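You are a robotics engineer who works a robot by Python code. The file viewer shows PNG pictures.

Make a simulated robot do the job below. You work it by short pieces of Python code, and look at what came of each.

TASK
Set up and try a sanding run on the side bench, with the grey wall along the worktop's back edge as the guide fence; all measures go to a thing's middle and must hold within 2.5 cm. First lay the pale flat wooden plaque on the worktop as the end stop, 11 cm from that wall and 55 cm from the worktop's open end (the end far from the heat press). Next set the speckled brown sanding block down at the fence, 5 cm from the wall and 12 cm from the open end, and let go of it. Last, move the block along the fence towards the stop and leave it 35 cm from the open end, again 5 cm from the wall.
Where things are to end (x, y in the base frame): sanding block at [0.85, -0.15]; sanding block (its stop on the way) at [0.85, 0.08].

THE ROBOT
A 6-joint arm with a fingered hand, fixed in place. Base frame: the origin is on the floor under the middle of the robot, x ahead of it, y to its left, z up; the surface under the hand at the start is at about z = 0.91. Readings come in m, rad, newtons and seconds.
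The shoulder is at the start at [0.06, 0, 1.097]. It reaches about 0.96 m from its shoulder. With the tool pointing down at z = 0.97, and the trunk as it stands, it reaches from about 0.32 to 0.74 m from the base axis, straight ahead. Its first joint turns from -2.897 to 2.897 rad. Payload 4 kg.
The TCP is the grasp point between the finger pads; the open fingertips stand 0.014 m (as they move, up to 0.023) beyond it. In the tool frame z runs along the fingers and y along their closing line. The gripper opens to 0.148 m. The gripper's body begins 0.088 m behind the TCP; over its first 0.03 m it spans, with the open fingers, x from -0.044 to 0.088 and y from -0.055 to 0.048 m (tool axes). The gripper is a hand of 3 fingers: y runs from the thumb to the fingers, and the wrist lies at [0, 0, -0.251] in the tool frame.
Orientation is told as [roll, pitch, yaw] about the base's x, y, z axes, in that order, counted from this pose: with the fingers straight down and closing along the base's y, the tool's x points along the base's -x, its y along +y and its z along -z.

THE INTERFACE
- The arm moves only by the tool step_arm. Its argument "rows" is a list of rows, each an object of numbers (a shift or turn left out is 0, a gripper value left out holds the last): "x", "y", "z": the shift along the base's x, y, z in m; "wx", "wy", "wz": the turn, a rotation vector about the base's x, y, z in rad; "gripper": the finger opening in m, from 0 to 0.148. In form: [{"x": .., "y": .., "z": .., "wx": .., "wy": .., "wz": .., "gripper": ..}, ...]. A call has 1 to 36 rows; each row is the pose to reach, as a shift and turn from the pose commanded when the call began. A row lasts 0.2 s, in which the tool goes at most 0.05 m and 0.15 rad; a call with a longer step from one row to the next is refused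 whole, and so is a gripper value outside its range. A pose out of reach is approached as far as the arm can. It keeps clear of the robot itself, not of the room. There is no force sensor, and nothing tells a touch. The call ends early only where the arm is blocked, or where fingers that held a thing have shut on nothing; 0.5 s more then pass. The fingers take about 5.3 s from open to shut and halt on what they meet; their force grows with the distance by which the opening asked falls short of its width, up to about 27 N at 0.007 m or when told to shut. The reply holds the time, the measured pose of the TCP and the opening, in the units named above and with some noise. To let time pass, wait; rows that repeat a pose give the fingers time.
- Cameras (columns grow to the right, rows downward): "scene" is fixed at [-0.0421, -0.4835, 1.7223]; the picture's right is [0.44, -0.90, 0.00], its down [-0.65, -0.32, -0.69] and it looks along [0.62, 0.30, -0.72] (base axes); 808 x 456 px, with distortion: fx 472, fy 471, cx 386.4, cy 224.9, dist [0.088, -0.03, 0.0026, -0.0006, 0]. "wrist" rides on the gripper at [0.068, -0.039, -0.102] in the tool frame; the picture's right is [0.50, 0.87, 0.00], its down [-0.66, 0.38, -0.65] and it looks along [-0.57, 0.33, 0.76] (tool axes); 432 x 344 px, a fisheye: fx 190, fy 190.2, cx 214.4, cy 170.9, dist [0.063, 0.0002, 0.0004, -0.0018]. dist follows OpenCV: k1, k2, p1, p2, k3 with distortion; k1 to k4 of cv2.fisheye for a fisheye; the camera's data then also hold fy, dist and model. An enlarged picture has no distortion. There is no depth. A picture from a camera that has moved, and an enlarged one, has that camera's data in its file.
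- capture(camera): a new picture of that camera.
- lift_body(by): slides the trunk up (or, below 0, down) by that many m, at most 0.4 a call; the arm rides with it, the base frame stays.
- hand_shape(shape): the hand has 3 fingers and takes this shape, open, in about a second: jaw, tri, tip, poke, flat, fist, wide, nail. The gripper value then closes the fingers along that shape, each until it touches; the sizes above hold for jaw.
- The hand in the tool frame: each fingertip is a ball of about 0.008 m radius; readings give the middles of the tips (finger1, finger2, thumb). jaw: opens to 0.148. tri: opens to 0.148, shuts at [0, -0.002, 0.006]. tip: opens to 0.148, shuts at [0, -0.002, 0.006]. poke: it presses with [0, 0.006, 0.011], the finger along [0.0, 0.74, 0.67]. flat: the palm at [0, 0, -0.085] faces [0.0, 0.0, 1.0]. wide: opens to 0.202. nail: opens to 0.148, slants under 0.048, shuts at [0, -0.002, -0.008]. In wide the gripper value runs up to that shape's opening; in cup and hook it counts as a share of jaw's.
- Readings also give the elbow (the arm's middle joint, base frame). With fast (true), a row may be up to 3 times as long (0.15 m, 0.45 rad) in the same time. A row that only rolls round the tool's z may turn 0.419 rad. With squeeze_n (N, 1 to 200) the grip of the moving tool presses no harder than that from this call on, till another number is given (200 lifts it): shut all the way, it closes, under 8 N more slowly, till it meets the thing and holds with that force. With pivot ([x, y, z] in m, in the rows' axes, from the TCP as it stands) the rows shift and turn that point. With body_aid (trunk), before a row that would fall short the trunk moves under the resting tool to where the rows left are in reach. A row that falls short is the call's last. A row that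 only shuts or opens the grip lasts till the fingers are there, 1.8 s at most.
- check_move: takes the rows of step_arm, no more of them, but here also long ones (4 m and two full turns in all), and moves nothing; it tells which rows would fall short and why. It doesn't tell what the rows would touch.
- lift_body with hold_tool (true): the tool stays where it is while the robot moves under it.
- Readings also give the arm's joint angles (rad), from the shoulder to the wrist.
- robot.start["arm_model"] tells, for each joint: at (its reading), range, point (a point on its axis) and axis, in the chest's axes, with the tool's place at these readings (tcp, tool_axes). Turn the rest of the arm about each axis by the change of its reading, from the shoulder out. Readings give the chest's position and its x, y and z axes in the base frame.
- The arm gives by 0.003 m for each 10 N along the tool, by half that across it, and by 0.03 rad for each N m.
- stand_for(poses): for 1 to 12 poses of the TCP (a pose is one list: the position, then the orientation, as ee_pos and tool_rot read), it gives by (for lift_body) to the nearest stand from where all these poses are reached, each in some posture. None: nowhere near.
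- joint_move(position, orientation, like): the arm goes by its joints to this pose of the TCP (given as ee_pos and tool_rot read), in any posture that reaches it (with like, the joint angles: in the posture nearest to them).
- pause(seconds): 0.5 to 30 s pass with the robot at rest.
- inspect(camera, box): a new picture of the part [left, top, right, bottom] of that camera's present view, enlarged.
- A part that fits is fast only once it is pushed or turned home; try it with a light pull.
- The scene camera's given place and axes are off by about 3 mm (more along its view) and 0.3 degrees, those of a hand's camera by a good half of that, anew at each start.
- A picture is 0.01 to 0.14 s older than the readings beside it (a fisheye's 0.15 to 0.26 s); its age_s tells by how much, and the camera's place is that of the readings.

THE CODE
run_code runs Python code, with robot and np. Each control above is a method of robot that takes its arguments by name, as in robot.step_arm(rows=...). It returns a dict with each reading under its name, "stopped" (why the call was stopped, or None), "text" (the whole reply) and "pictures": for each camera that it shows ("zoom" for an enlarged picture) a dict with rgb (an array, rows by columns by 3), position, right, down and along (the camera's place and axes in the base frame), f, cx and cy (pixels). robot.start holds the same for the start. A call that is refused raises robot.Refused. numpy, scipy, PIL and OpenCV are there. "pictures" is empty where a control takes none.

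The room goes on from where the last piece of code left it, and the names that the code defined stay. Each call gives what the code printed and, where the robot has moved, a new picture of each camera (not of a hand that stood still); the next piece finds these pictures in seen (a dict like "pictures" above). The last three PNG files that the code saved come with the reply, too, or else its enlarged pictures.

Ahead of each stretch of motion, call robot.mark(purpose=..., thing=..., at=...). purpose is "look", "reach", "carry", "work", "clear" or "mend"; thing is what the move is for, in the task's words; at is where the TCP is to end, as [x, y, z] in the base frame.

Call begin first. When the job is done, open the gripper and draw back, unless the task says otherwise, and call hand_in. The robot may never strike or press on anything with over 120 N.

Request:
begin()

```text
The code runs in /workdir/runs/start0.
t: 0.0
ee_pos: [0.4317, -0.0368, 1.1292]
tool_rot: [0.0, 0.0, 0.0]
grip_width: 0.1476
shape: jaw
fingertips: [[0.0706, 0.0405, 0.0056], [-0.0712, 0.0414, 0.006], [0.0003, -0.0818, 0.0054]]
joint angles: [0.099, 0.101, 0.0, 1.925, -0.368, 1.316, -2.039]
elbow: [0.1388, -0.0068, 1.4847]
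trunk travel left (down, up): [-0.528, 0.062]
chest position: [-0.0006, 0.0005, 1.0971]
chest axes: [[1.0, 0.0004, -0.0001], [-0.0004, 1.0, -0.0003], [0.0001, 0.0003, 1.0]]
at 0 s; pictures: scene, wrist
```

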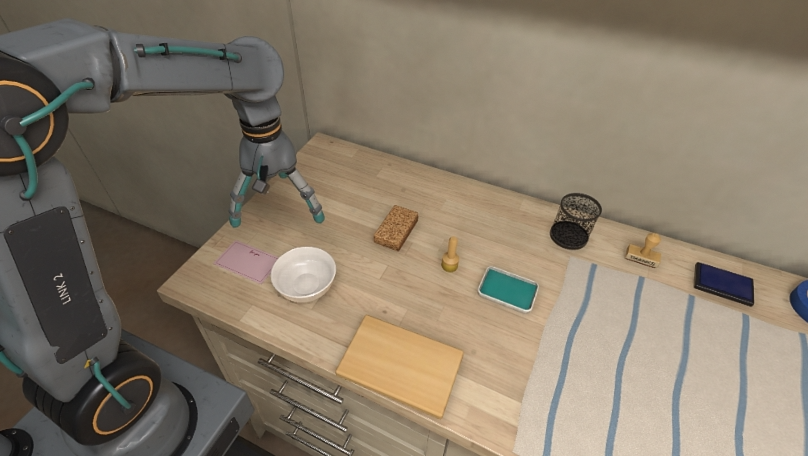

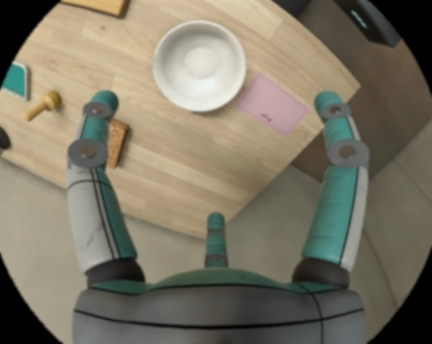

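```python
import cv2, json
from PIL import Image
S=robot.start
print({k:v for k,v in S.items() if k not in('pictures',)})
for c,p in S['pictures'].items():
    print(c,{k:(v if k!='rgb' else v.shape) for k,v in p.items()})
Image.fromarray(S['pictures']['scene']['rgb']).resize((1616,912),Image.LANCZOS).save('scene2x.png')
Image.fromarray(S['pictures']['wrist']['rgb']).resize((432*3,344*3),Image.LANCZOS).save('wrist3x.png')
```

```text
{'stopped': None, 'text': 't: 0.0\nee_pos: [0.4317, -0.0368, 1.1292]\ntool_rot: [0.0, 0.0, 0.0]\ngrip_width: 0.1476\nshape: jaw\nfingertips: [[0.0706, 0.0405, 0.0056], [-0.0712, 0.0414, 0.006], [0.0003, -0.0818, 0.0054]]\njoint angles: [0.099, 0.101, 0.0, 1.925, -0.368, 1.316, -2.039]\nelbow: [0.1388, -0.0068, 1.4847]\ntrunk travel left (down, up): [-0.528, 0.062]\nchest position: [-0.0006, 0.0005, 1.0971]\nchest axes: [[1.0, 0.0004, -0.0001], [-0.0004, 1.0, -0.0003], [0.0001, 0.0003, 1.0]]', 't': 0.0, 'ee_pos': [0.4317, -0.0368, 1.1292], 'tool_rot': [0.0, 0.0, 0.0], 'grip_width': 0.1476, 'shape': 'jaw', 'fingertips': [[0.0706, 0.0405, 0.0056], [-0.0712, 0.0414, 0.006], [0.0003, -0.0818, 0.0054]], 'joint angles': [0.099, 0.101, 0.0, 1.925, -0.368, 1.316, -2.039], 'elbow': [0.1388, -0.0068, 1.4847], 'trunk travel left (down, up)': [-0.528, 0.062], 'chest position': [-0.0006, 0.0005, 1.0971], 'chest axes': [[1.0, 0.0004, -0.0001], [-0.0004, 1.0, -0.0003], [0.0001, 0.0003, 1.0]], 'arm_model': {'at': [0.09879, 0.10088, 0.0, 1.92423, -0.36879, 1.31598, -2.03854], 'range': [[-2.86234, 2.86234], [-1.46608, 2.05949], [0.0, 0.0], [0.03491, 2.56563], [-2.86234, 2.86234], [-2.86234, 2.86234], [-3.00197, 3.00197]], 'point': [[0.0599, -0.0003, -0.1655], [0.0599, -0.0004, 0.0005], [0.0717, -0.0016, 0.1176], [0.1364, -0.0081, 0.3869], [0.2421, -0.0185, 0.3769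], [0.4317, -0.0373, 0.2838], [0.4317, -0.0373, 0.2138]], 'axis': [[0.0001, 0.0003, -1.0], [0.0986, 0.9951, 0.0003], [0.0, 0.0, 0.0], [0.0986, 0.9951, 0.0003], [0.8942, -0.0884, -0.4389], [0.3905, 0.7731, -0.4997], [0.0003, 0.0004, -1.0]], 'slides': [False, False, False, False, False, False, False], 'tcp': [0.4318, -0.0372, 0.0331], 'tool_axes': [[-1.0, -0.0001, -0.0003], [-0.0001, 1.0, 0.0004], [0.0003, 0.0004, -1.0]]}}
scene {'position': array([-0.0421, -0.4835,  1.7223]), 'right': array([ 0.4388, -0.8986,  0.    ]), 'down': array([-0.6506, -0.3178, -0.6897]), 'along': array([ 0.6198,  0.3027, -0.7241]), 'f': 472.0, 'cx': 386.4, 'cy': 224.9, 'fy': 471.0, 'dist': array([ 0.088 , -0.03  ,  0.0026, -0.0006,  0.    ]), 'model': 'radial', 'age_s': 0.107, 'rgb': (456, 808, 3)}
wrist {'position': array([ 0.3624, -0.0755,  1.2306]), 'right': array([-0.4999,  0.8661, -0.0012]), 'down': array([0.6544, 0.3786, 0.6545]), 'along': array([ 0.5673,  0.3264, -0.7561]), 'f': 190.0, 'cx': 214.4, 'cy': 170.9, 'fy': 190.2, 'dist': array([ 0.063 ,  0.0002,  0.0004, -0.0018]), 'model': 'fisheye', 'age_s': 0.213, 'rgb': (344, 432, 3)}
at 0 s; pictures: scene2x.png, wrist3x.png
```

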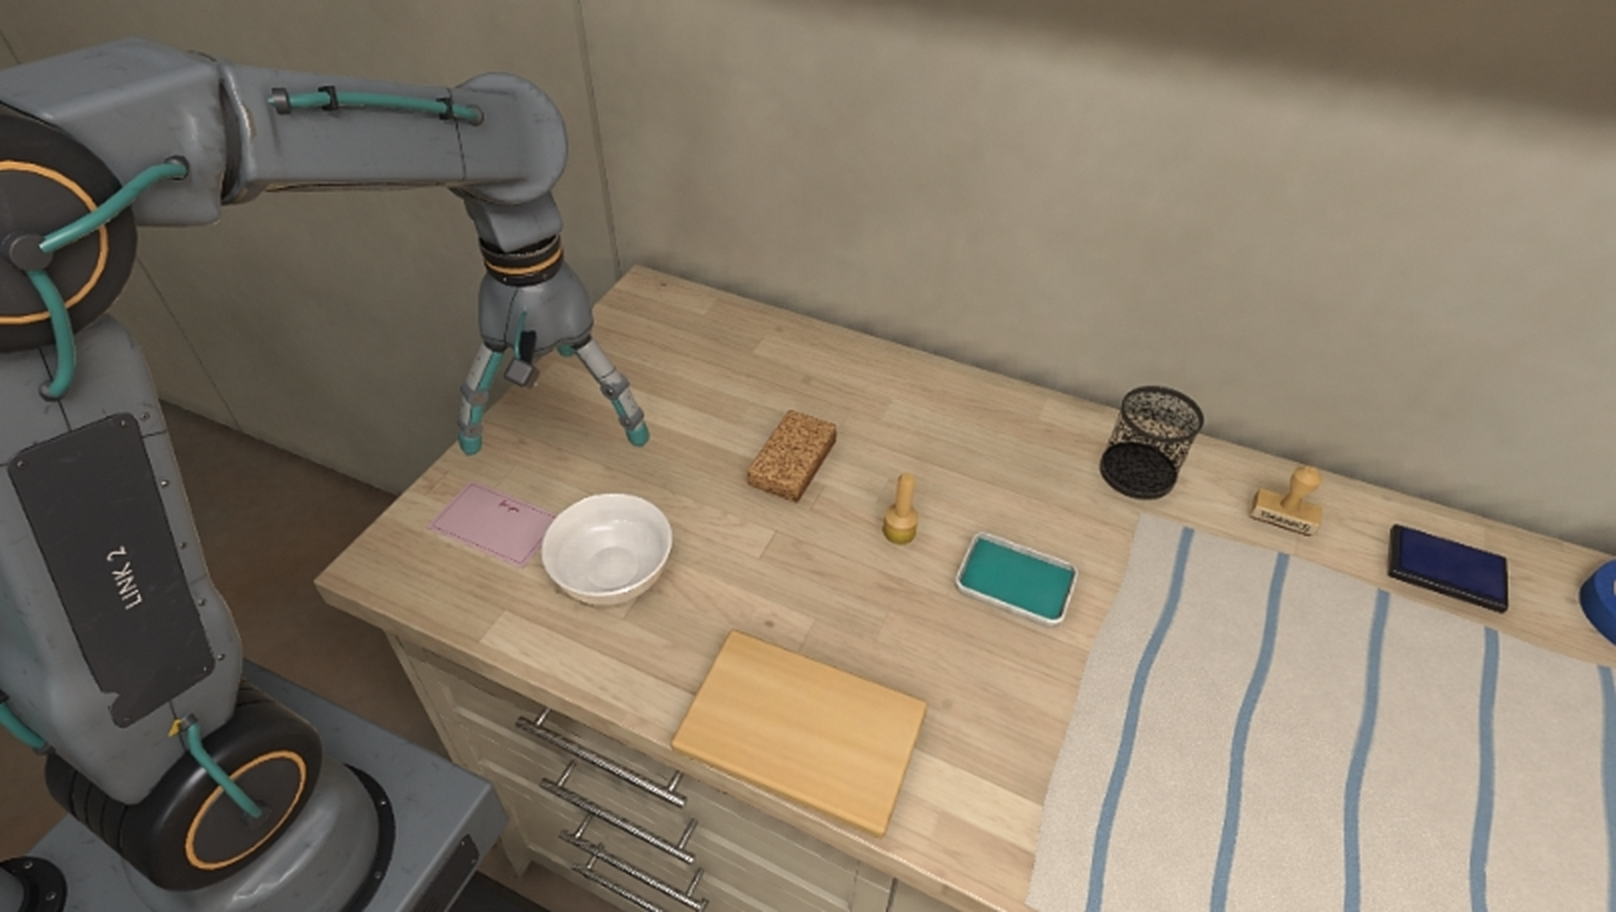

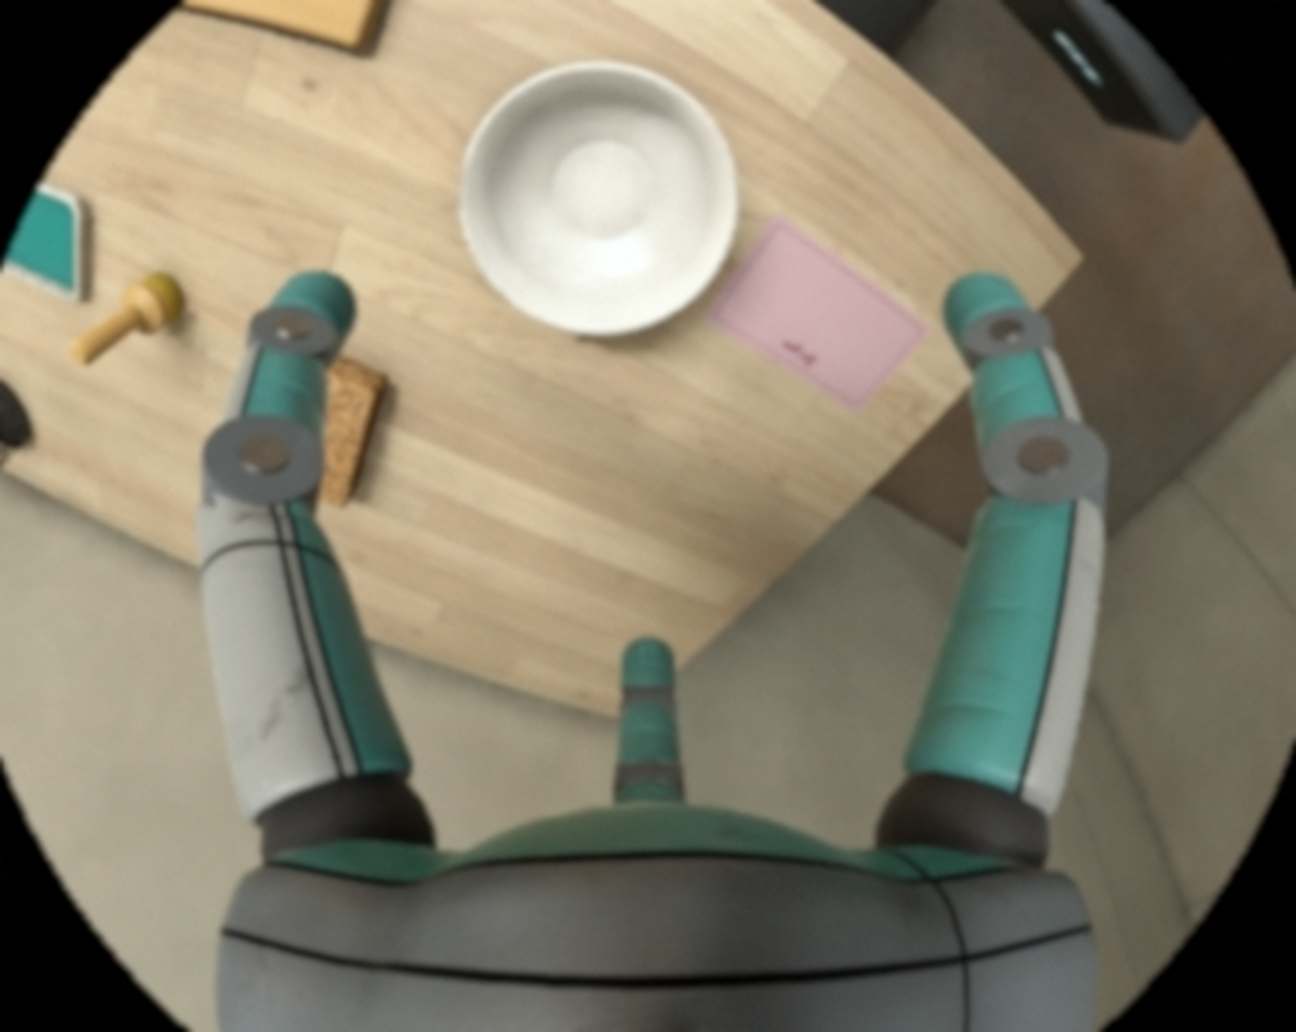

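```python
Z={}
for n,b in dict(plaque=[320,300,480,430],block=[355,190,445,265],back=[290,110,620,290]).items():
    r=robot.inspect(camera='scene',box=b); Z[n]=r['pictures']['zoom']
    print(n,{k:(v if k!='rgb' else v.shape) for k,v in Z[n].items()})
    Image.fromarray(Z[n]['rgb']).save(n+'.png')
```

```text
plaque {'position': array([-0.0421, -0.4835,  1.7223]), 'right': array([ 0.4388, -0.8986,  0.    ]), 'down': array([-0.6506, -0.3178, -0.6897]), 'along': array([ 0.6198,  0.3027, -0.7241]), 'f': 1690.9, 'cx': 355.6, 'cy': -267.9, 'age_s': 0.107, 'rgb': (455, 808, 3)}
block {'position': array([-0.0421, -0.4835,  1.7223]), 'right': array([ 0.4388, -0.8986,  0.    ]), 'down': array([-0.6506, -0.3178, -0.6897]), 'along': array([ 0.6198,  0.3027, -0.7241]), 'f': 2859.7, 'cx': 321.7, 'cy': 212.0, 'age_s': 0.107, 'rgb': (455, 808, 3)}
back {'position': array([-0.0421, -0.4835,  1.7223]), 'right': array([ 0.4388, -0.8986,  0.    ]), 'down': array([-0.6506, -0.3178, -0.6897]), 'along': array([ 0.6198,  0.3027, -0.7241]), 'f': 1171.7, 'cx': 238.3, 'cy': 289.3, 'age_s': 0.107, 'rgb': (455, 808, 3)}
at 0 s; pictures: plaque.png, block.png, back.png
```

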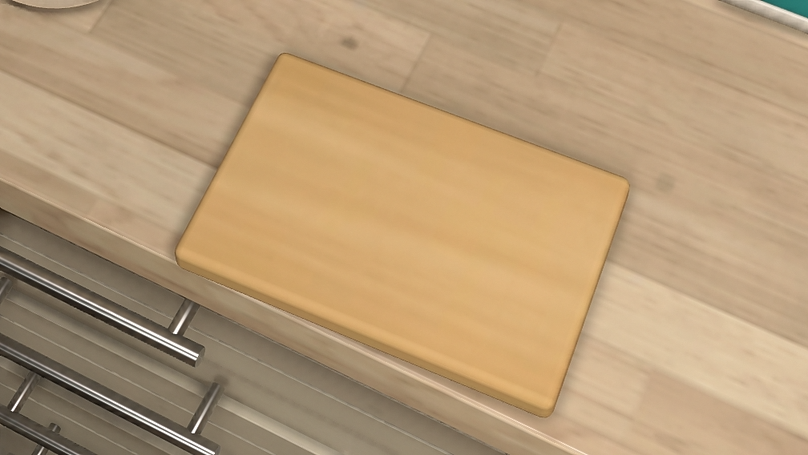

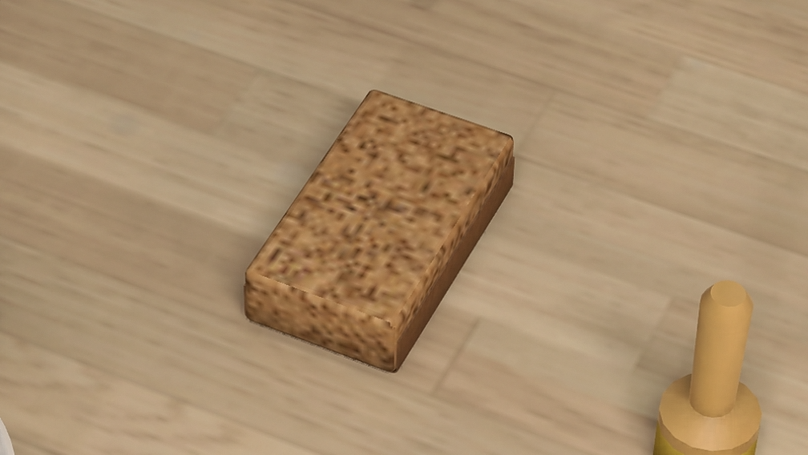

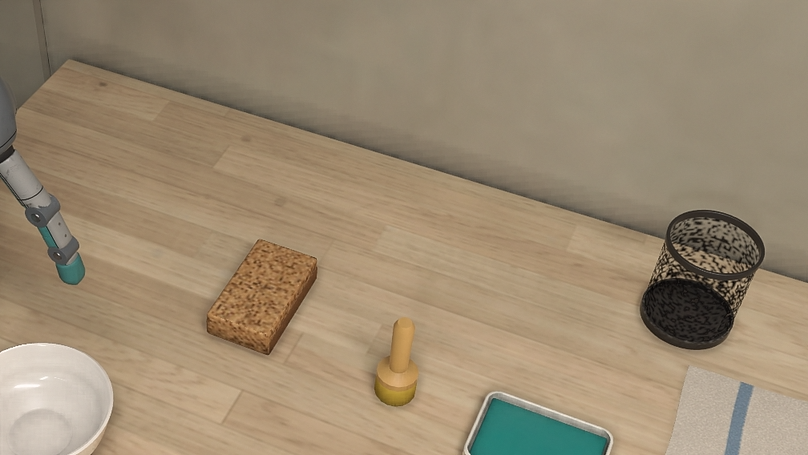

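```python
def ray(p,uv):
    uv=np.array(uv,float).reshape(-1,1,2)
    K=np.array([[p['f'],0,p['cx']],[0,p.get('fy',p['f']),p['cy']],[0,0,1]])
    m=p.get('model')
    if m=='fisheye': n=cv2.fisheye.undistortPoints(uv,K,np.array(p['dist'],float))
    elif m=='radial': n=cv2.undistortPoints(uv,K,np.array(p['dist'],float))
    else: n=cv2.undistortPoints(uv,K,np.zeros(5))
    n=n.reshape(-1,2)
    d=n[:,:1]*np.array(p['right'])+n[:,1:]*np.array(p['down'])+np.array(p['along'])
    return d/np.linalg.norm(d,axis=1,keepdims=True)
def onz(p,uv,z):
    d=ray(p,uv); o=np.array(p['position'])
    return o+d*((z-o[2])/d[:,2:])
def proj(p,P):
    P=np.array(P,float).reshape(-1,3)-np.array(p['position'])
    R=np.array([p['right'],p['down'],p['along']]); Q=P@R.T
    K=np.array([[p['f'],0,p['cx']],[0,p.get('fy',p['f']),p['cy']],[0,0,1]])
    m=p.get('model')
    if m=='fisheye': return cv2.fisheye.projectPoints(Q.reshape(-1,1,3),np.zeros(3),np.zeros(3),K,np.array(p['dist'],float))[0].reshape(-1,2)
    return cv2.projectPoints(Q,np.zeros(3),np.zeros(3),K,np.array(p['dist'],float) if m else np.zeros(5))[0].reshape(-1,2)
def tri(ps,uvs):
    A=np.zeros((3,3));b=np.zeros(3);L=[]
    for p,uv in zip(ps,uvs):
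        d=ray(p,uv)[0];o=np.array(p['position']);M=np.eye(3)-np.outer(d,d);A+=M;b+=M@o;L.append((M,o))
    x=np.linalg.solve(A,b)
    return x,[round(float(np.linalg.norm(M@(x-o))),4) for M,o in L]
np.set_printoptions(precision=4,suppress=True)
sc=S['pictures']['scene'];wr=S['pictures']['wrist']
f2=lambda u,v:((u+.5)/2-.5,(v+.5)/2-.5); f3=lambda u,v:((u+.5)/3-.5,(v+.5)/3-.5)
print('front corner',tri([sc,wr],[f2(315,581),f3(1083,258)]))
print('card',tri([sc,wr],[f2(471,482),f3(857,412)]),tri([sc,wr],[f2(428,527),f3(928,329)]),tri([sc,wr],[f2(524,566),f3(780,215)]))
print('knot',tri([Z['plaque'],wr],[(349,43),f3(309,84)]))
print('plaque corner',tri([Z['plaque'],wr],[(282,53),f3(364,45)]))
for z in (0.90,0.91):
  print(z)
  print('corners',onz(sc,[f2(315,581),f2(637,265)],z))
  print('back',onz(Z['back'],[(70,59),(400,158),(660,237),(800,279)],z))
  print('front',onz(Z['plaque'],[(0,178),(170,258),(585,453)],z))
print('plaque top',onz(Z['plaque'],[(281,51),(631,180),(552,411),(174,256)],0.925))
print('plaque bottom',onz(Z['plaque'],[(549,419),(178,267)],0.91))
print('block top',onz(Z['block'],[(371,89),(514,136),(397,326),(245,273)],0.935))
print('block bot',onz(Z['block'],[(514,184),(396,373),(246,318)],0.91))
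print('cup',onz(Z['back'],[(641,312),(686,350),(733,318),(688,313)],0.91))
print('dauber',onz(Z['back'],[(395,389)],0.91))
print('cloth',onz(sc,[f2(1141,514),f2(1030,900),f2(1616,668)],0.91))
print('tray',onz(sc,[f2(975,533),f2(1078,567),f2(1060,626),f2(955,586)],0.92))
print('bowl',onz(sc,[f2(607,547)],0.96))
```

```text
front corner (array([0.2776, 0.1953, 0.9134]), [0.0007, 0.0007])
card (array([0.4499, 0.1344, 0.9217]), [0.0007, 0.0007]) (array([0.3804, 0.1368, 0.9174]), [0.001, 0.001]) (array([0.38  , 0.0147, 0.9195]), [0.0021, 0.0021])
knot (array([ 0.4329, -0.2456,  0.9074]), [0.0022, 0.0022])
plaque corner (array([ 0.4025, -0.2177,  0.9191]), [0.0037, 0.0037])
0.9
corners [[0.283  0.2075 0.9   ]
 [0.9134 0.2065 0.9   ]]
back [[ 0.9145  0.207   0.9   ]
 [ 0.9155 -0.2111  0.9   ]
 [ 0.9148 -0.4912  0.9   ]
 [ 0.9151 -0.627   0.9   ]]
front [[ 0.281  -0.1133  0.9   ]
 [ 0.2814 -0.2185  0.9   ]
 [ 0.2825 -0.4469  0.9   ]]
0.91
corners [[0.2791 0.1991 0.91  ]
 [0.9017 0.1981 0.91  ]]
back [[ 0.9029  0.1986  0.91  ]
 [ 0.9039 -0.2144  0.91  ]
 [ 0.9031 -0.4911  0.91  ]
 [ 0.9035 -0.6252  0.91  ]]
front [[ 0.277  -0.1178  0.91  ]
 [ 0.2775 -0.2217  0.91  ]
 [ 0.2786 -0.4474  0.91  ]]
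plaque top [[ 0.4038 -0.2199  0.925 ]
 [ 0.4142 -0.4201  0.925 ]
 [ 0.2841 -0.4272  0.925 ]
 [ 0.2734 -0.2278  0.925 ]]
plaque bottom [[ 0.286  -0.4262  0.91  ]
 [ 0.2751 -0.2279  0.91  ]]
block top [[ 0.7009 -0.1424  0.935 ]
 [ 0.7015 -0.2038  0.935 ]
 [ 0.5921 -0.2045  0.935 ]
 [ 0.591  -0.1425  0.935 ]]
block bot [[ 0.7004 -0.2056  0.91  ]
 [ 0.5909 -0.2051  0.91  ]
 [ 0.5908 -0.1425  0.91  ]]
cup [[ 0.7928 -0.497   0.91  ]
 [ 0.7637 -0.5446  0.91  ]
 [ 0.823  -0.5761  0.91  ]
 [ 0.8109 -0.537   0.91  ]]
dauber [[ 0.6045 -0.3222  0.91  ]]
cloth [[ 0.7444 -0.5512  0.91  ]
 [ 0.2951 -0.5486  0.91  ]
 [ 0.7484 -0.9766  0.91  ]]
tray [[ 0.6294 -0.3977  0.92  ]
 [ 0.6331 -0.5067  0.92  ]
 [ 0.5535 -0.5078  0.92  ]
 [ 0.5534 -0.4005  0.92  ]]
bowl [[ 0.415 -0.073  0.96 ]]
at 0 s; pictures: none, as the robot has not moved
```

```python
from scipy.spatial.transform import Rotation as Rot
for n,b in dict(hand=[215,130,335,235],mid=[420,225,550,320]).items():
    r=robot.inspect(camera='scene',box=b); Z[n]=r['pictures']['zoom']
    Image.fromarray(Z[n]['rgb']).save(n+'.png')
p0=np.array(S['ee_pos'])
a=np.radians(-26)
for d in (0.68,0.69,0.695,0.70,0.705,0.71):
    P=np.array([0.06+d*np.cos(a),d*np.sin(a),0.917])-p0
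    r=robot.check_move(rows=[dict(x=P[0],y=P[1],z=P[2],wz=1.57)])
    print(d,r['text'])
print(r.keys())
for wz in (1.62,-1.52):
    P=np.array([0.32,-0.325,0.917])-p0
    print(robot.check_move(rows=[dict(x=P[0],y=P[1],z=P[2]+0.1,wz=wz),dict(x=P[0],y=P[1],z=P[2],wz=wz)])['text'])
d=ray(sc,[(700,45),(450,5),(800,2)]);o=sc['position'];print(o+d*((0.9-o[0])/d[:,:1]))
```

```text
0.68 would fall short: row 1 (row 1: joint 6 at its end (1 is at the shoulder); short by 0.202 m and 0.768 rad; another posture of the arm reaches the last pose; with body_aid the robot looks for a place from which the rows are in reach)
fingertips at the last pose, as now bent (base frame): [[0.63, -0.369, 0.911], [0.63, -0.227, 0.911], [0.753, -0.298, 0.911]]
0.69 would fall short: row 1 (row 1: joint 6 at its end (1 is at the shoulder); short by 0.208 m and 0.785 rad; another posture of the arm reaches the last pose; with body_aid the robot looks for a place from which the rows are in reach)
fingertips at the last pose, as now bent (base frame): [[0.639, -0.373, 0.911], [0.639, -0.231, 0.911], [0.762, -0.303, 0.911]]
0.695 would fall short: row 1 (row 1: joint 6 at its end (1 is at the shoulder); short by 0.211 m and 0.785 rad; another posture of the arm reaches the last pose; with body_aid the robot looks for a place from which the rows are in reach)
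fingertips at the last pose, as now bent (base frame): [[0.644, -0.376, 0.911], [0.644, -0.234, 0.911], [0.767, -0.305, 0.911]]
0.7 would fall short: row 1 (row 1: joint 6 at its end (1 is at the shoulder); short by 0.213 m and 0.785 rad; another posture of the arm reaches the last pose; with body_aid the robot looks for a place from which the rows are in reach)
fingertips at the last pose, as now bent (base frame): [[0.648, -0.378, 0.911], [0.648, -0.236, 0.911], [0.771, -0.307, 0.911]]
0.705 would fall short: row 1 (row 1: joint 6 at its end (1 is at the shoulder); short by 0.216 m and 0.785 rad; another posture of the arm reaches the last pose; with body_aid the robot looks for a place from which the rows are in reach)
fingertips at the last pose, as now bent (base frame): [[0.653, -0.38, 0.911], [0.653, -0.238, 0.911], [0.776, -0.309, 0.911]]
0.71 would fall short: row 1 (row 1: joint 6 at its end (1 is at the shoulder); short by 0.218 m and 0.785 rad; no clear posture reaches the last pose from here; it does with the tool turned by [0.0, -0.262, 0.0] rad about the base axes; with body_aid the robot looks for a place from which the rows are in reach)
fingertips at the last pose, as now bent (base frame): [[0.657, -0.382, 0.911], [0.657, -0.24, 0.911], [0.78, -0.311, 0.911]]
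dict_keys(['stopped', 'text', 'would fall short', 'fingertips at the last pose, as now bent (base frame)', 'pictures'])
would fall short: row 1, 2 (row 1: joint 6 at its end (1 is at the shoulder); short by 0.19 m and 0.942 rad; another posture of the arm reaches the last pose; with body_aid the robot looks for a place from which the rows are in reach)
fingertips at the last pose, as now bent (base frame): [[0.283, -0.398, 0.911], [0.276, -0.256, 0.911], [0.402, -0.321, 0.911]]
every row is in reach
fingertips at the last pose, as now bent (base frame): [[0.358, -0.252, 0.911], [0.365, -0.394, 0.911], [0.238, -0.329, 0.911]]
[[ 0.9    -0.6122  1.3353]
 [ 0.9    -0.1658  1.3302]
 [ 0.9    -0.7064  1.4189]]
at 0 s; pictures: scene, wrist, hand.png, mid.png
```

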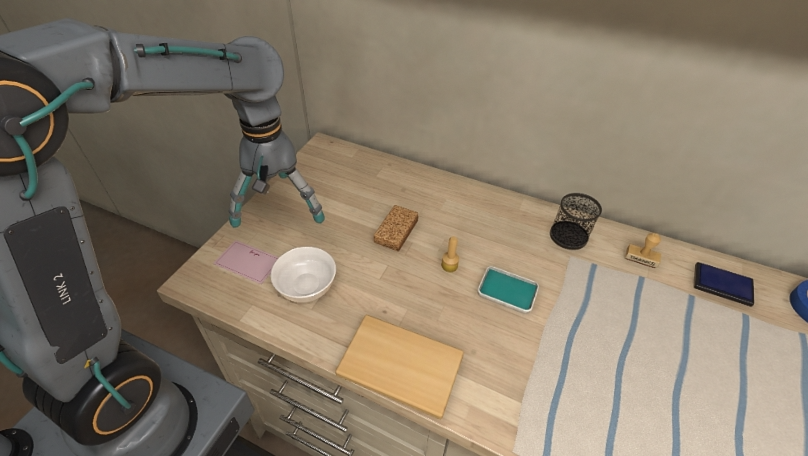

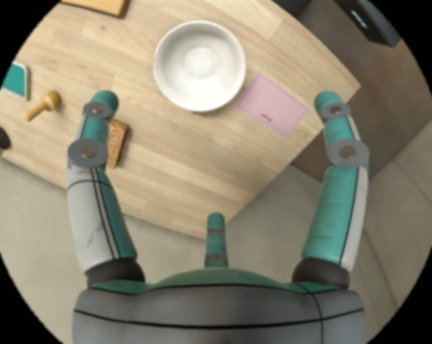

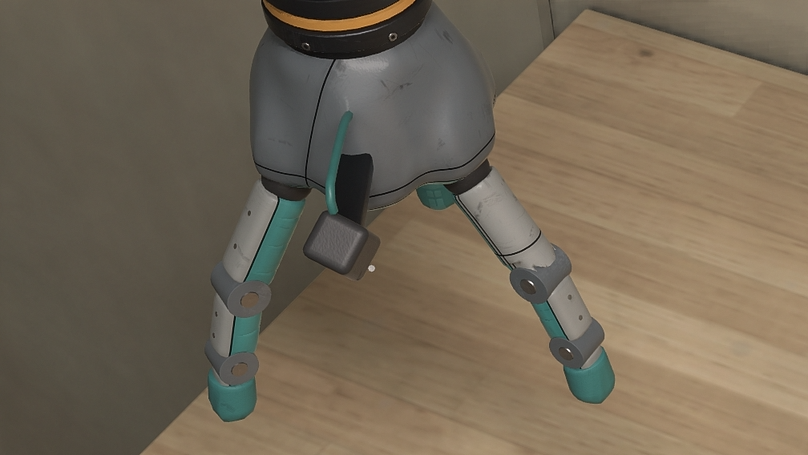

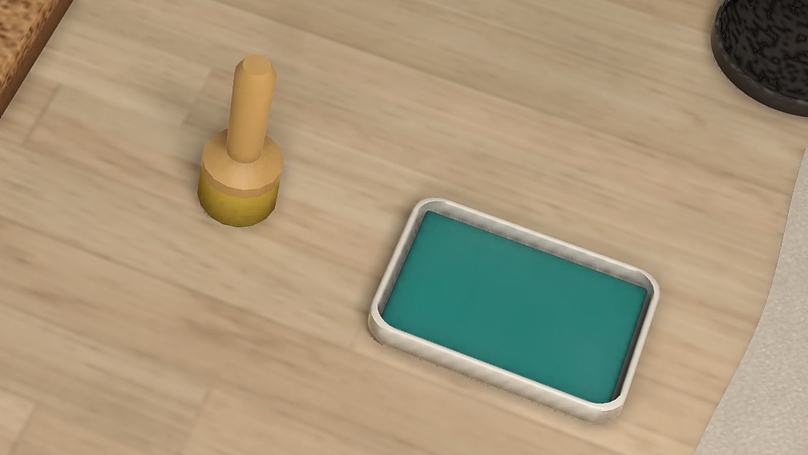

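```python
for n,b in dict(pl1=[325,350,385,395],pl2=[410,380,470,425]).items():
    r=robot.inspect(camera='scene',box=b); Z[n]=r['pictures']['zoom']
    Image.fromarray(Z[n]['rgb']).save(n+'.png'); print(Z[n]['f'])
r=robot.inspect(camera='wrist',box=[70,0,150,50]); Z['w0']=r['pictures']['zoom']; Image.fromarray(Z['w0']['rgb']).save('w0.png')
print({k:(v if k!='rgb' else v.shape) for k,v in Z['w0'].items()})
print('dauber base',onz(Z['mid'],[(238,195),(198,192),(278,200),(236,227)],0.91))
for z in (0.97,0.98,0.99,1.0): print(onz(Z['mid'],[(256,64)],z))
print('tray',onz(Z['mid'],[(420,194),(665,276),(617,416),(366,316)],0.925))
```

```text
4875.5
4911.3
{'position': array([ 0.3624, -0.0755,  1.2306]), 'right': array([-0.4999,  0.8661, -0.0012]), 'down': array([0.6544, 0.3786, 0.6545]), 'along': array([ 0.5673,  0.3264, -0.7561]), 'f': 500.3, 'cx': 629.8, 'cy': 773.6, 'age_s': 0.213, 'rgb': (432, 432, 3)}
dauber base [[ 0.6035 -0.3228  0.91  ]
 [ 0.5971 -0.3057  0.91  ]
 [ 0.6088 -0.3402  0.91  ]
 [ 0.5858 -0.3285  0.91  ]]
[[ 0.6295 -0.3153  0.97  ]]
[[ 0.6206 -0.3175  0.98  ]]
[[ 0.6117 -0.3197  0.99  ]]
[[ 0.6027 -0.322   1.    ]]
tray [[ 0.628  -0.3991  0.925 ]
 [ 0.6309 -0.5089  0.925 ]
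 [ 0.5508 -0.5082  0.925 ]
 [ 0.5534 -0.3987  0.925 ]]
at 0 s; pictures: pl1.png, pl2.png, w0.png
```

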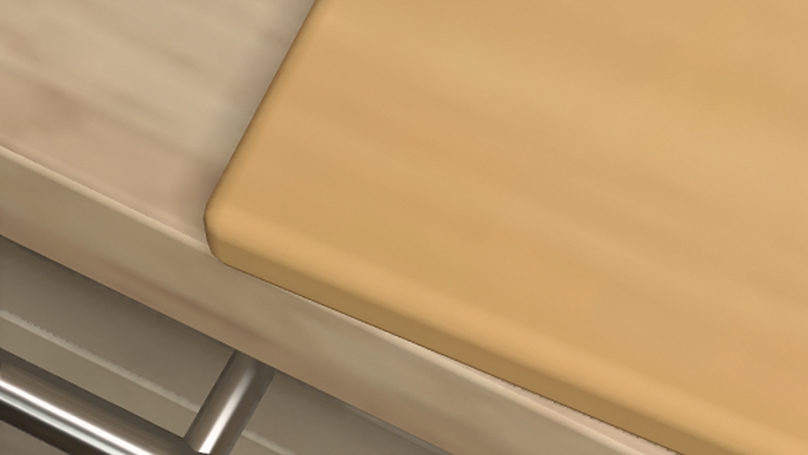

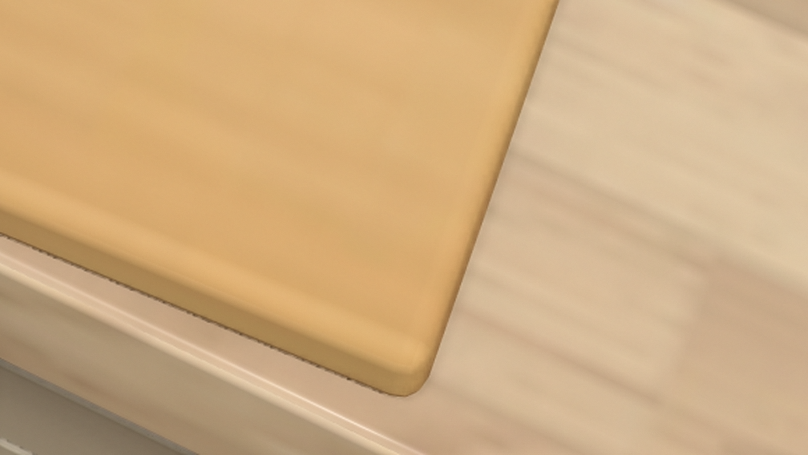

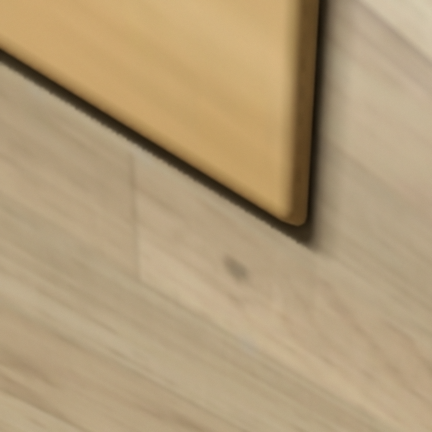

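```python
from scipy.spatial.transform import Slerp
from scipy.optimize import least_squares
AM=S['arm_model']; R0=np.diag([-1.,1,-1])
def fk(q,chest=np.array([0,0,1.097])):
    R=np.eye(3);t=np.zeros(3);pts=[]
    for i in range(7):
        ax=np.array(AM['axis'][i]);pt=np.array(AM['point'][i]);pts.append(R@pt+t+chest)
        if np.linalg.norm(ax)<.5: continue
        Ri=Rot.from_rotvec(ax/np.linalg.norm(ax)*(q[i]-AM['at'][i])).as_matrix()
        t=t+R@(pt-Ri@pt);R=R@Ri
    return R@np.array(AM['tcp'])+t+chest,R@np.array(AM['tool_axes']).T,np.array(pts)
def ik(p,R,q0):
    def f(q):
        a,b,_=fk(q);return np.r_[a-p,0.3*Rot.from_matrix(b@R.T).as_rotvec(),1e-3*(q-q0)]
    s=least_squares(f,q0);return s.x,np.linalg.norm(s.fun[:6])
def ori(phi,th):
    return Rot.from_euler('ZYZ',[phi,-th,-30],degrees=True).as_matrix()@R0
def Rof(r): return Rot.from_euler('xyz',r['tool_rot']).as_matrix()@R0
def tips(r): return np.array(r['ee_pos'])+np.array(r['fingertips'])@Rof(r).T
def pinch_off(g,z): 
    rr=g/2+0.008; return np.array([rr/2*0.866,-rr/4,z])
q=np.array(S['joint angles'])
keys=[(p0,R0)]
for P,phi,th,g,z in [((0.344,-0.324,0.99),-87,45,.153,.004),((0.344,-0.324,0.919),-87,45,.153,.004),((0.344,-0.324,1.06),-87,45,.153,.004),((0.785,-0.35,1.06),0,45,.153,.004),((0.785,-0.35,0.919),0,45,.153,.004),((0.75,-0.35,1.03),0,45,.153,.004),((0.646,-0.173,1.0),0,50,.074,.015),((0.646,-0.173,0.924),0,50,.074,.015),((0.838,0.08,0.924),0,50,.074,.015),((0.838,-0.15,0.924),0,50,.074,.015)]:
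    R=ori(phi,th);keys.append((np.array(P)-R@pinch_off(g,z),R))
for (pa,Ra),(pb,Rb) in zip(keys[:-1],keys[1:]):
    sl=Slerp([0,1],Rot.from_matrix([Ra,Rb]))
    for k,s in enumerate(np.linspace(0,1,21)[1:]):
        q,e=ik(pa+(pb-pa)*s,sl(s).as_matrix(),q)
        if k%5==4: print(q.round(2),round(e,4),'elbow',fk(q)[2][3].round(2),'wrist',fk(q)[2][5].round(2))
    print()
im=Z['hand']['rgb'].copy()
for P in tips(S):
    u=proj(Z['hand'],P)[0];rad=Z['hand']['f']*0.008/((P-sc['position'])@sc['along'])
    cv2.circle(im,tuple(int(round(x)) for x in u),int(rad),(255,0,0),1)
u=proj(Z['hand'],wr['position'])[0];cv2.circle(im,tuple(int(round(x)) for x in u),3,(255,0,0),1)
Image.fromarray(im).save('hand_o.png')
```

```text
[ 0.24 -0.    0.    2.16 -0.4   0.91 -1.47] 0.0 elbow [ 0.1  -0.01  1.49] wrist [ 0.37 -0.08  1.35]
[ 0.37 -0.    0.    2.34 -0.7   0.58 -0.66] 0.0 elbow [ 0.09 -0.01  1.49] wrist [ 0.33 -0.1   1.3 ]
[ 0.47  0.11 -0.    2.42 -1.43  0.52  0.48] 0.0 elbow [ 0.13 -0.04  1.48] wrist [ 0.32 -0.13  1.25]
[ 0.56  0.3  -0.    2.37 -1.83  0.72  1.22] 0.0 elbow [ 0.19 -0.08  1.46] wrist [ 0.34 -0.17  1.2 ]

[ 0.56  0.35  0.    2.39 -1.92  0.73  1.32] 0.0 elbow [ 0.2  -0.09  1.45] wrist [ 0.34 -0.17  1.18]
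[ 0.56  0.39  0.    2.4  -2.01  0.74  1.42] 0.0 elbow [ 0.22 -0.1   1.45] wrist [ 0.34 -0.17  1.16]
[ 0.56  0.44  0.    2.41 -2.09  0.76  1.51] 0.0 elbow [ 0.23 -0.11  1.44] wrist [ 0.34 -0.17  1.15]
[ 0.56  0.5   0.    2.42 -2.17  0.79  1.59] 0.0 elbow [ 0.25 -0.12  1.42] wrist [ 0.34 -0.17  1.13]

[ 0.56  0.39  0.    2.4  -2.01  0.74  1.42] 0.0 elbow [ 0.22 -0.1   1.45] wrist [ 0.34 -0.17  1.16]
[ 0.56  0.3   0.    2.37 -1.83  0.72  1.22] 0.0 elbow [ 0.19 -0.08  1.46] wrist [ 0.34 -0.17  1.2 ]
[ 0.56  0.22  0.    2.33 -1.66  0.72  1.01] 0.0 elbow [ 0.16 -0.06  1.47] wrist [ 0.34 -0.17  1.23]
[ 0.56  0.14  0.    2.28 -1.5   0.75  0.79] 0.0 elbow [ 0.14 -0.05  1.48] wrist [ 0.34 -0.17  1.27]

[ 0.52  0.25  0.    2.12 -1.51  0.5   0.66] 0.0 elbow [ 0.18 -0.07  1.47] wrist [ 0.39 -0.19  1.27]
[ 0.53  0.41  0.    1.87 -1.1   0.22  0.1 ] 0.0 elbow [ 0.22 -0.1   1.44] wrist [ 0.45 -0.23  1.27]
[ 0.54  0.63  0.    1.46  0.32  0.34 -1.64] 0.0 elbow [ 0.28 -0.14  1.39] wrist [ 0.53 -0.28  1.27]
[ 0.55  1.05  0.    0.61  0.25  0.99 -2.07] 0.0 elbow [ 0.37 -0.19  1.26] wrist [ 0.63 -0.35  1.27]

[ 0.55  1.05  0.    0.71  0.34  0.88 -2.12] 0.0 elbow [ 0.37 -0.19  1.26] wrist [ 0.63 -0.35  1.23]
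[ 0.55  1.08  0.    0.78  0.42  0.79 -2.17] 0.0 elbow [ 0.37 -0.19  1.25] wrist [ 0.63 -0.35  1.2 ]
[ 0.55  1.11  0.    0.82  0.5   0.72 -2.23] 0.0 elbow [ 0.37 -0.19  1.24] wrist [ 0.63 -0.35  1.16]
[ 0.55  1.15  0.    0.85  0.58  0.66 -2.29] 0.0 elbow [ 0.38 -0.19  1.22] wrist [ 0.63 -0.35  1.13]

[ 0.55  1.09  0.    0.9   0.56  0.68 -2.28] 0.0 elbow [ 0.37 -0.19  1.25] wrist [ 0.63 -0.35  1.16]
[ 0.56  1.03  0.    0.93  0.54  0.7  -2.27] 0.0 elbow [ 0.36 -0.19  1.27] wrist [ 0.62 -0.35  1.18]
[ 0.57  0.97  0.    0.96  0.51  0.73 -2.26] 0.0 elbow [ 0.35 -0.19  1.29] wrist [ 0.61 -0.35  1.21]
[ 0.57  0.92  0.    0.97  0.47  0.77 -2.24] 0.0 elbow [ 0.34 -0.18  1.3 ] wrist [ 0.6  -0.35  1.24]

[ 0.54  0.77  0.    1.32  0.77  0.57 -2.45] 0.0 elbow [ 0.32 -0.16  1.35] wrist [ 0.56 -0.31  1.23]
[ 0.51  0.66  0.    1.59  1.15  0.45 -2.76] 0.0 elbow [ 0.3  -0.13  1.38] wrist [ 0.53 -0.26  1.21]
[ 0.46  0.58  0.    1.82  1.62  0.4  -3.2 ] 0.0 elbow [ 0.28 -0.11  1.41] wrist [ 0.49 -0.22  1.2 ]
[ 0.41  0.51  0.    2.02  2.06  0.44 -3.63] 0.0 elbow [ 0.26 -0.09  1.42] wrist [ 0.46 -0.17  1.19]

[ 0.41  0.55  0.    2.04  2.14  0.47 -3.75] 0.0 elbow [ 0.28 -0.09  1.41] wrist [ 0.46 -0.17  1.17]
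[ 0.41  0.58  0.    2.05  2.22  0.51 -3.85] 0.0 elbow [ 0.29 -0.1   1.4 ] wrist [ 0.46 -0.17  1.15]
[ 0.41  0.63  0.    2.05  2.27  0.55 -3.93] 0.0 elbow [ 0.3  -0.1   1.39] wrist [ 0.46 -0.17  1.13]
[ 0.41  0.67  0.    2.06  2.32  0.59 -4.01] 0.0 elbow [ 0.31 -0.11  1.38] wrist [ 0.46 -0.17  1.11]

[ 0.24  0.7   0.    1.96  2.56  0.49 -4.05] 0.0 elbow [ 0.33 -0.07  1.37] wrist [ 0.5  -0.11  1.11]
[ 0.09  0.76  0.    1.82  2.82  0.37 -4.12] 0.0 elbow [ 0.36 -0.03  1.36] wrist [ 0.55 -0.05  1.11]
[-0.03  0.84  0.    1.63  3.21  0.23 -4.35] 0.0 elbow [0.38 0.01 1.33] wrist [0.6  0.02 1.11]
[-0.14  0.95  0.    1.37  4.27  0.13 -5.29] 0.0 elbow [0.4  0.05 1.3 ] wrist [0.65 0.08 1.11]

[-0.04  0.94  0.    1.4   3.56  0.08 -4.62] 0.0 elbow [0.4  0.01 1.3 ] wrist [0.65 0.02 1.11]
[ 0.06  0.94  0.    1.4   2.49  0.09 -3.62] 0.0 elbow [ 0.4  -0.02  1.3 ] wrist [ 0.65 -0.04  1.11]
[ 0.16  0.95  0.    1.36  1.84  0.14 -3.07] 0.0 elbow [ 0.4  -0.05  1.3 ] wrist [ 0.65 -0.09  1.11]
[ 0.25  0.98  0.    1.3   1.48  0.22 -2.8 ] 0.0 elbow [ 0.4  -0.09  1.29] wrist [ 0.65 -0.15  1.11]
at 0 s; pictures: hand_o.png
```

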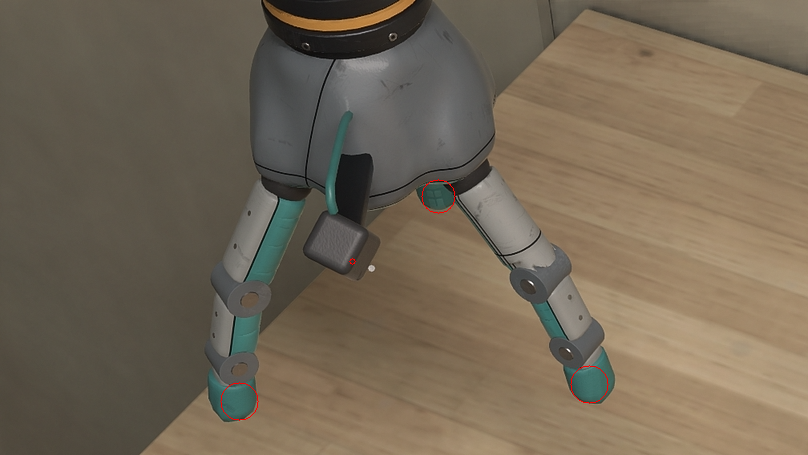

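```python
def ori(phi,th):
    return Rot.from_euler('ZYZ',[phi,-th,-150],degrees=True).as_matrix()@R0
def pinch_off(g,z): 
    rr=g/2+0.008; return np.array([-rr/2*0.866,-rr/4,z])
def sim(keys,q):
  for (pa,Ra),(pb,Rb) in zip(keys[:-1],keys[1:]):
    sl=Slerp([0,1],Rot.from_matrix([Ra,Rb]))
    for k,s in enumerate(np.linspace(0,1,21)[1:]):
        q,e=ik(pa+(pb-pa)*s,sl(s).as_matrix(),q)
        if k%10==9: print(q.round(2),round(e,4),'elbow',fk(q)[2][3].round(2),'wrist',fk(q)[2][5].round(2))
  return q
def K(P,phi,th,g,z):
    R=ori(phi,th);return (np.array(P)-R@pinch_off(g,z),R)
keys=[(p0,R0)]+[K(*a) for a in [((0.344,-0.324,0.99),93,45,.153,.004),((0.344,-0.324,0.919),93,45,.153,.004),((0.344,-0.324,1.06),93,45,.153,.004),((0.57,-0.335,1.06),35,45,.153,.004),((0.75,-0.35,1.04),0,45,.153,.004),((0.785,-0.35,0.919),0,45,.153,.004),((0.72,-0.32,1.05),0,45,.153,.004)]]
qa=sim(keys,np.array(S['joint angles']))
print('block')
kb=[K(*a) for a in [((0.845,-0.15,0.924),0,73,.13,.01),((0.845,0.08,0.924),0,73,.13,.01),((0.83,0.06,0.96),0,73,.13,.01),((0.646,-0.173,0.96),-90,73,.13,.01),((0.646,-0.173,0.924),-90,73,.13,.01),((0.646,-0.15,1.02),-90,73,.13,.01)]]
qb,e=ik(*kb[0],np.array([0.25,0.98,0,1.4,-0.6,-0.4,1.0]));print(qb,e)
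qb=sim(kb,qb)
T=np.array([[.078,.045,0],[-.078,.045,0],[0,-.09,0]])
for s in np.linspace(0,1,11):
    p,R,_=fk(qa+(qb-qa)*s);print(p.round(3),(p+T@R.T).round(3).tolist())
```

```text
[ 0.63  0.34  0.    1.85 -0.21  1.55 -2.28] 0.0 elbow [ 0.19 -0.1   1.46] wrist [ 0.42 -0.26  1.31]
[ 1.02  0.73  0.    1.52 -0.3   1.97 -2.36] 0.0 elbow [ 0.21 -0.25  1.37] wrist [ 0.35 -0.47  1.2 ]
[ 1.02  0.78 -0.    1.54 -0.25  1.87 -2.33] 0.0 elbow [ 0.22 -0.26  1.35] wrist [ 0.35 -0.47  1.16]
[ 1.02  0.84  0.    1.56 -0.2   1.78 -2.31] 0.0 elbow [ 0.23 -0.27  1.33] wrist [ 0.35 -0.47  1.13]
[ 1.02  0.73  0.    1.52 -0.3   1.97 -2.36] 0.0 elbow [ 0.21 -0.25  1.36] wrist [ 0.35 -0.47  1.2 ]
[ 1.02  0.64  0.    1.43 -0.43  2.21 -2.44] 0.0 elbow [ 0.2  -0.23  1.39] wrist [ 0.35 -0.47  1.27]
[ 0.96  0.68  0.    1.36  0.06  1.89 -1.8 ] 0.0 elbow [ 0.22 -0.23  1.38] wrist [ 0.39 -0.47  1.27]
[ 0.83  0.68  0.    1.36  0.49  1.36 -1.17] 0.0 elbow [ 0.25 -0.2   1.38] wrist [ 0.45 -0.42  1.27]
[ 0.7   0.76  0.    1.23  0.61  1.03 -0.73] 0.0 elbow [ 0.29 -0.19  1.35] wrist [ 0.52 -0.39  1.26]
[ 0.57  0.92  0.    0.95  0.45  0.79 -0.13] 0.0 elbow [ 0.34 -0.18  1.31] wrist [ 0.6  -0.35  1.25]
[ 0.56  1.02  0.    0.93  0.53  0.71 -0.17] 0.0 elbow [ 0.36 -0.19  1.27] wrist [ 0.62 -0.35  1.19]
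[ 0.55  1.15  0.    0.85  0.58  0.66 -0.19] 0.0 elbow [ 0.38 -0.19  1.22] wrist [ 0.63 -0.35  1.13]
[ 0.55  0.95  0.    1.07  0.61  0.64 -0.23] 0.0 elbow [ 0.35 -0.18  1.3 ] wrist [ 0.6  -0.33  1.19]
[ 0.56  0.77  0.    1.21  0.57  0.68 -0.2 ] 0.0 elbow [ 0.32 -0.16  1.35] wrist [ 0.57 -0.32  1.26]
block
[ 0.2672  1.0286  0.      1.4954 -0.2003 -0.8002  1.4983] 4.696579036013261e-06
[ 0.06  1.   -0.    1.58  0.12 -0.83  1.32] 0.0 elbow [ 0.41 -0.02  1.28] wrist [ 0.61 -0.03  1.04]
[-0.15  1.   -0.    1.56  0.43 -0.82  1.14] 0.0 elbow [0.41 0.05 1.28] wrist [0.61 0.08 1.04]
[-0.13  0.95 -0.    1.61  0.41 -0.82  1.15] 0.0 elbow [0.4  0.04 1.29] wrist [0.6  0.07 1.05]
[-0.11  0.9  -0.    1.65  0.38 -0.81  1.16] 0.0 elbow [0.39 0.04 1.31] wrist [0.59 0.06 1.07]
[-0.22  0.88 -0.    1.71  1.56 -1.21  0.84] 0.0 elbow [0.38 0.07 1.32] wrist [0.57 0.11 1.07]
[-0.11  1.01 -0.    1.39  2.38 -1.71  0.83] 0.0 elbow [0.41 0.04 1.28] wrist [0.65 0.07 1.07]
[-0.11  1.04 -0.    1.39  2.37 -1.7   0.85] 0.0 elbow [0.41 0.04 1.26] wrist [0.65 0.07 1.05]
[-0.11  1.07 -0.    1.38  2.36 -1.69  0.87] 0.0 elbow [0.42 0.04 1.25] wrist [0.65 0.07 1.04]
[-0.13  0.99 -0.    1.39  2.41 -1.74  0.82] 0.0 elbow [0.41 0.05 1.28] wrist [0.65 0.08 1.08]
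[-0.15  0.91 -0.    1.38  2.45 -1.79  0.76] 0.0 elbow [0.39 0.05 1.31] wrist [0.65 0.09 1.13]
[ 0.747 -0.32   1.083] [[0.811, -0.32, 1.146], [0.715, -0.398, 1.051], [0.715, -0.242, 1.051]]
[ 0.788 -0.309  1.093] [[0.843, -0.317, 1.164], [0.75, -0.381, 1.056], [0.772, -0.227, 1.059]]
[ 0.816 -0.299  1.101] [[0.861, -0.317, 1.177], [0.771, -0.365, 1.059], [0.816, -0.216, 1.067]]
[ 0.831 -0.292  1.104] [[0.865, -0.318, 1.184], [0.78, -0.349, 1.057], [0.848, -0.209, 1.073]]
[ 0.832 -0.284  1.102] [[0.856, -0.317, 1.183], [0.775, -0.33, 1.05], [0.866, -0.206, 1.074]]
[ 0.821 -0.274  1.095] [[0.835, -0.312, 1.176], [0.759, -0.309, 1.039], [0.87, -0.203, 1.07]]
[ 0.799 -0.261  1.084] [[0.804, -0.3, 1.165], [0.733, -0.283, 1.027], [0.86, -0.199, 1.06]]
[ 0.767 -0.241  1.072] [[0.767, -0.28, 1.153], [0.698, -0.252, 1.016], [0.838, -0.191, 1.047]]
[ 0.729 -0.216  1.062] [[0.725, -0.252, 1.144], [0.656, -0.217, 1.009], [0.806, -0.179, 1.033]]
[ 0.687 -0.186  1.057] [[0.684, -0.218, 1.141], [0.612, -0.179, 1.008], [0.766, -0.161, 1.022]]
[ 0.646 -0.151  1.058] [[0.646, -0.177, 1.144], [0.568, -0.138, 1.015], [0.724, -0.138, 1.015]]
at 0 s; pictures: none, as the robot has not moved
```

```python
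from scipy.interpolate import PchipInterpolator
CMD=[np.array([0.4316,-0.0369,1.1295]),R0.copy()]
def mkrows(poses,grips=None):
    rows=[]
    for i,(p,R) in enumerate(poses):
        d=p-CMD[0];w=Rot.from_matrix(R@CMD[1].T).as_rotvec()
        row=dict(x=float(d[0]),y=float(d[1]),z=float(d[2]),wx=float(w[0]),wy=float(w[1]),wz=float(w[2]))
        if grips is not None:
            g=grips if np.isscalar(grips) else grips[i]
            if g is not None: row['gripper']=float(g)
        rows.append(row)
    return rows
def ease(n,a=0.25):
    t=np.linspace(0,1,n+1)[1:];v=1/(1-a)
    return np.where(t<a,v*t*t/(2*a),np.where(t>1-a,1-v*(1-t)**2/(2*a),v*(t-a/2)))
def line(p,R,n):
    sl=Slerp([0,1],Rot.from_matrix([CMD[1],R]))
    return [(CMD[0]+(np.array(p)-CMD[0])*s,sl(min(s,1)).as_matrix()) for s in ease(n)]
def show(r):
    print(r['text']);print('stopped',r['stopped']);print('tips',tips(r));print('cmd-meas',CMD[0]-np.array(r['ee_pos']),Rot.from_matrix(CMD[1]@Rof(r).T).as_rotvec())
def go(poses,grips=None,**kw):
    global last
    rows=mkrows(poses,grips)
    c=robot.check_move(rows=rows)
    if not c['text'].startswith('every row'): print(c['text']); raise RuntimeError('short')
    last=robot.step_arm(rows=rows,**kw)
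    CMD[0],CMD[1]=poses[-1][0].copy(),poses[-1][1].copy()
    show(last);return last
pre=K((0.344,-0.324,0.965),93,45,.153,.004)
path=line(*pre,15)
print(robot.check_move(rows=mkrows(path))['text'])
T=np.array([[.094,.054,-.012],[-.094,.054,-.012],[0,-.109,-.012]])
for p,R in path: print((p+T@R.T).round(3).tolist())
```

```text
every row is in reach
fingertips at the last pose, as now bent (base frame): [[0.34, -0.235, 1.052], [0.415, -0.318, 0.965], [0.273, -0.325, 0.965]]
[[0.337, 0.015, 1.141], [0.525, 0.013, 1.14], [0.429, -0.149, 1.139]]
[[0.336, 0.008, 1.139], [0.524, 0.0, 1.135], [0.423, -0.158, 1.132]]
[[0.335, -0.003, 1.136], [0.522, -0.021, 1.127], [0.412, -0.174, 1.12]]
[[0.333, -0.019, 1.132], [0.518, -0.051, 1.115], [0.396, -0.194, 1.103]]
[[0.332, -0.037, 1.127], [0.513, -0.083, 1.101], [0.379, -0.215, 1.086]]
[[0.332, -0.057, 1.123], [0.507, -0.116, 1.086], [0.362, -0.235, 1.069]]
[[0.332, -0.078, 1.118], [0.5, -0.148, 1.071], [0.345, -0.253, 1.052]]
[[0.333, -0.099, 1.113], [0.492, -0.181, 1.055], [0.328, -0.271, 1.037]]
[[0.334, -0.122, 1.108], [0.484, -0.212, 1.039], [0.312, -0.288, 1.022]]
[[0.335, -0.146, 1.103], [0.474, -0.244, 1.022], [0.296, -0.304, 1.007]]
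[[0.336, -0.172, 1.097], [0.464, -0.275, 1.005], [0.281, -0.319, 0.994]]
[[0.337, -0.196, 1.091], [0.453, -0.303, 0.989], [0.267, -0.332, 0.982]]
[[0.338, -0.214, 1.087], [0.445, -0.323, 0.977], [0.258, -0.342, 0.974]]
[[0.339, -0.225, 1.084], [0.44, -0.335, 0.97], [0.253, -0.347, 0.969]]
[[0.339, -0.229, 1.083], [0.439, -0.339, 0.968], [0.251, -0.349, 0.968]]
at 0 s; pictures: scene, wrist
```

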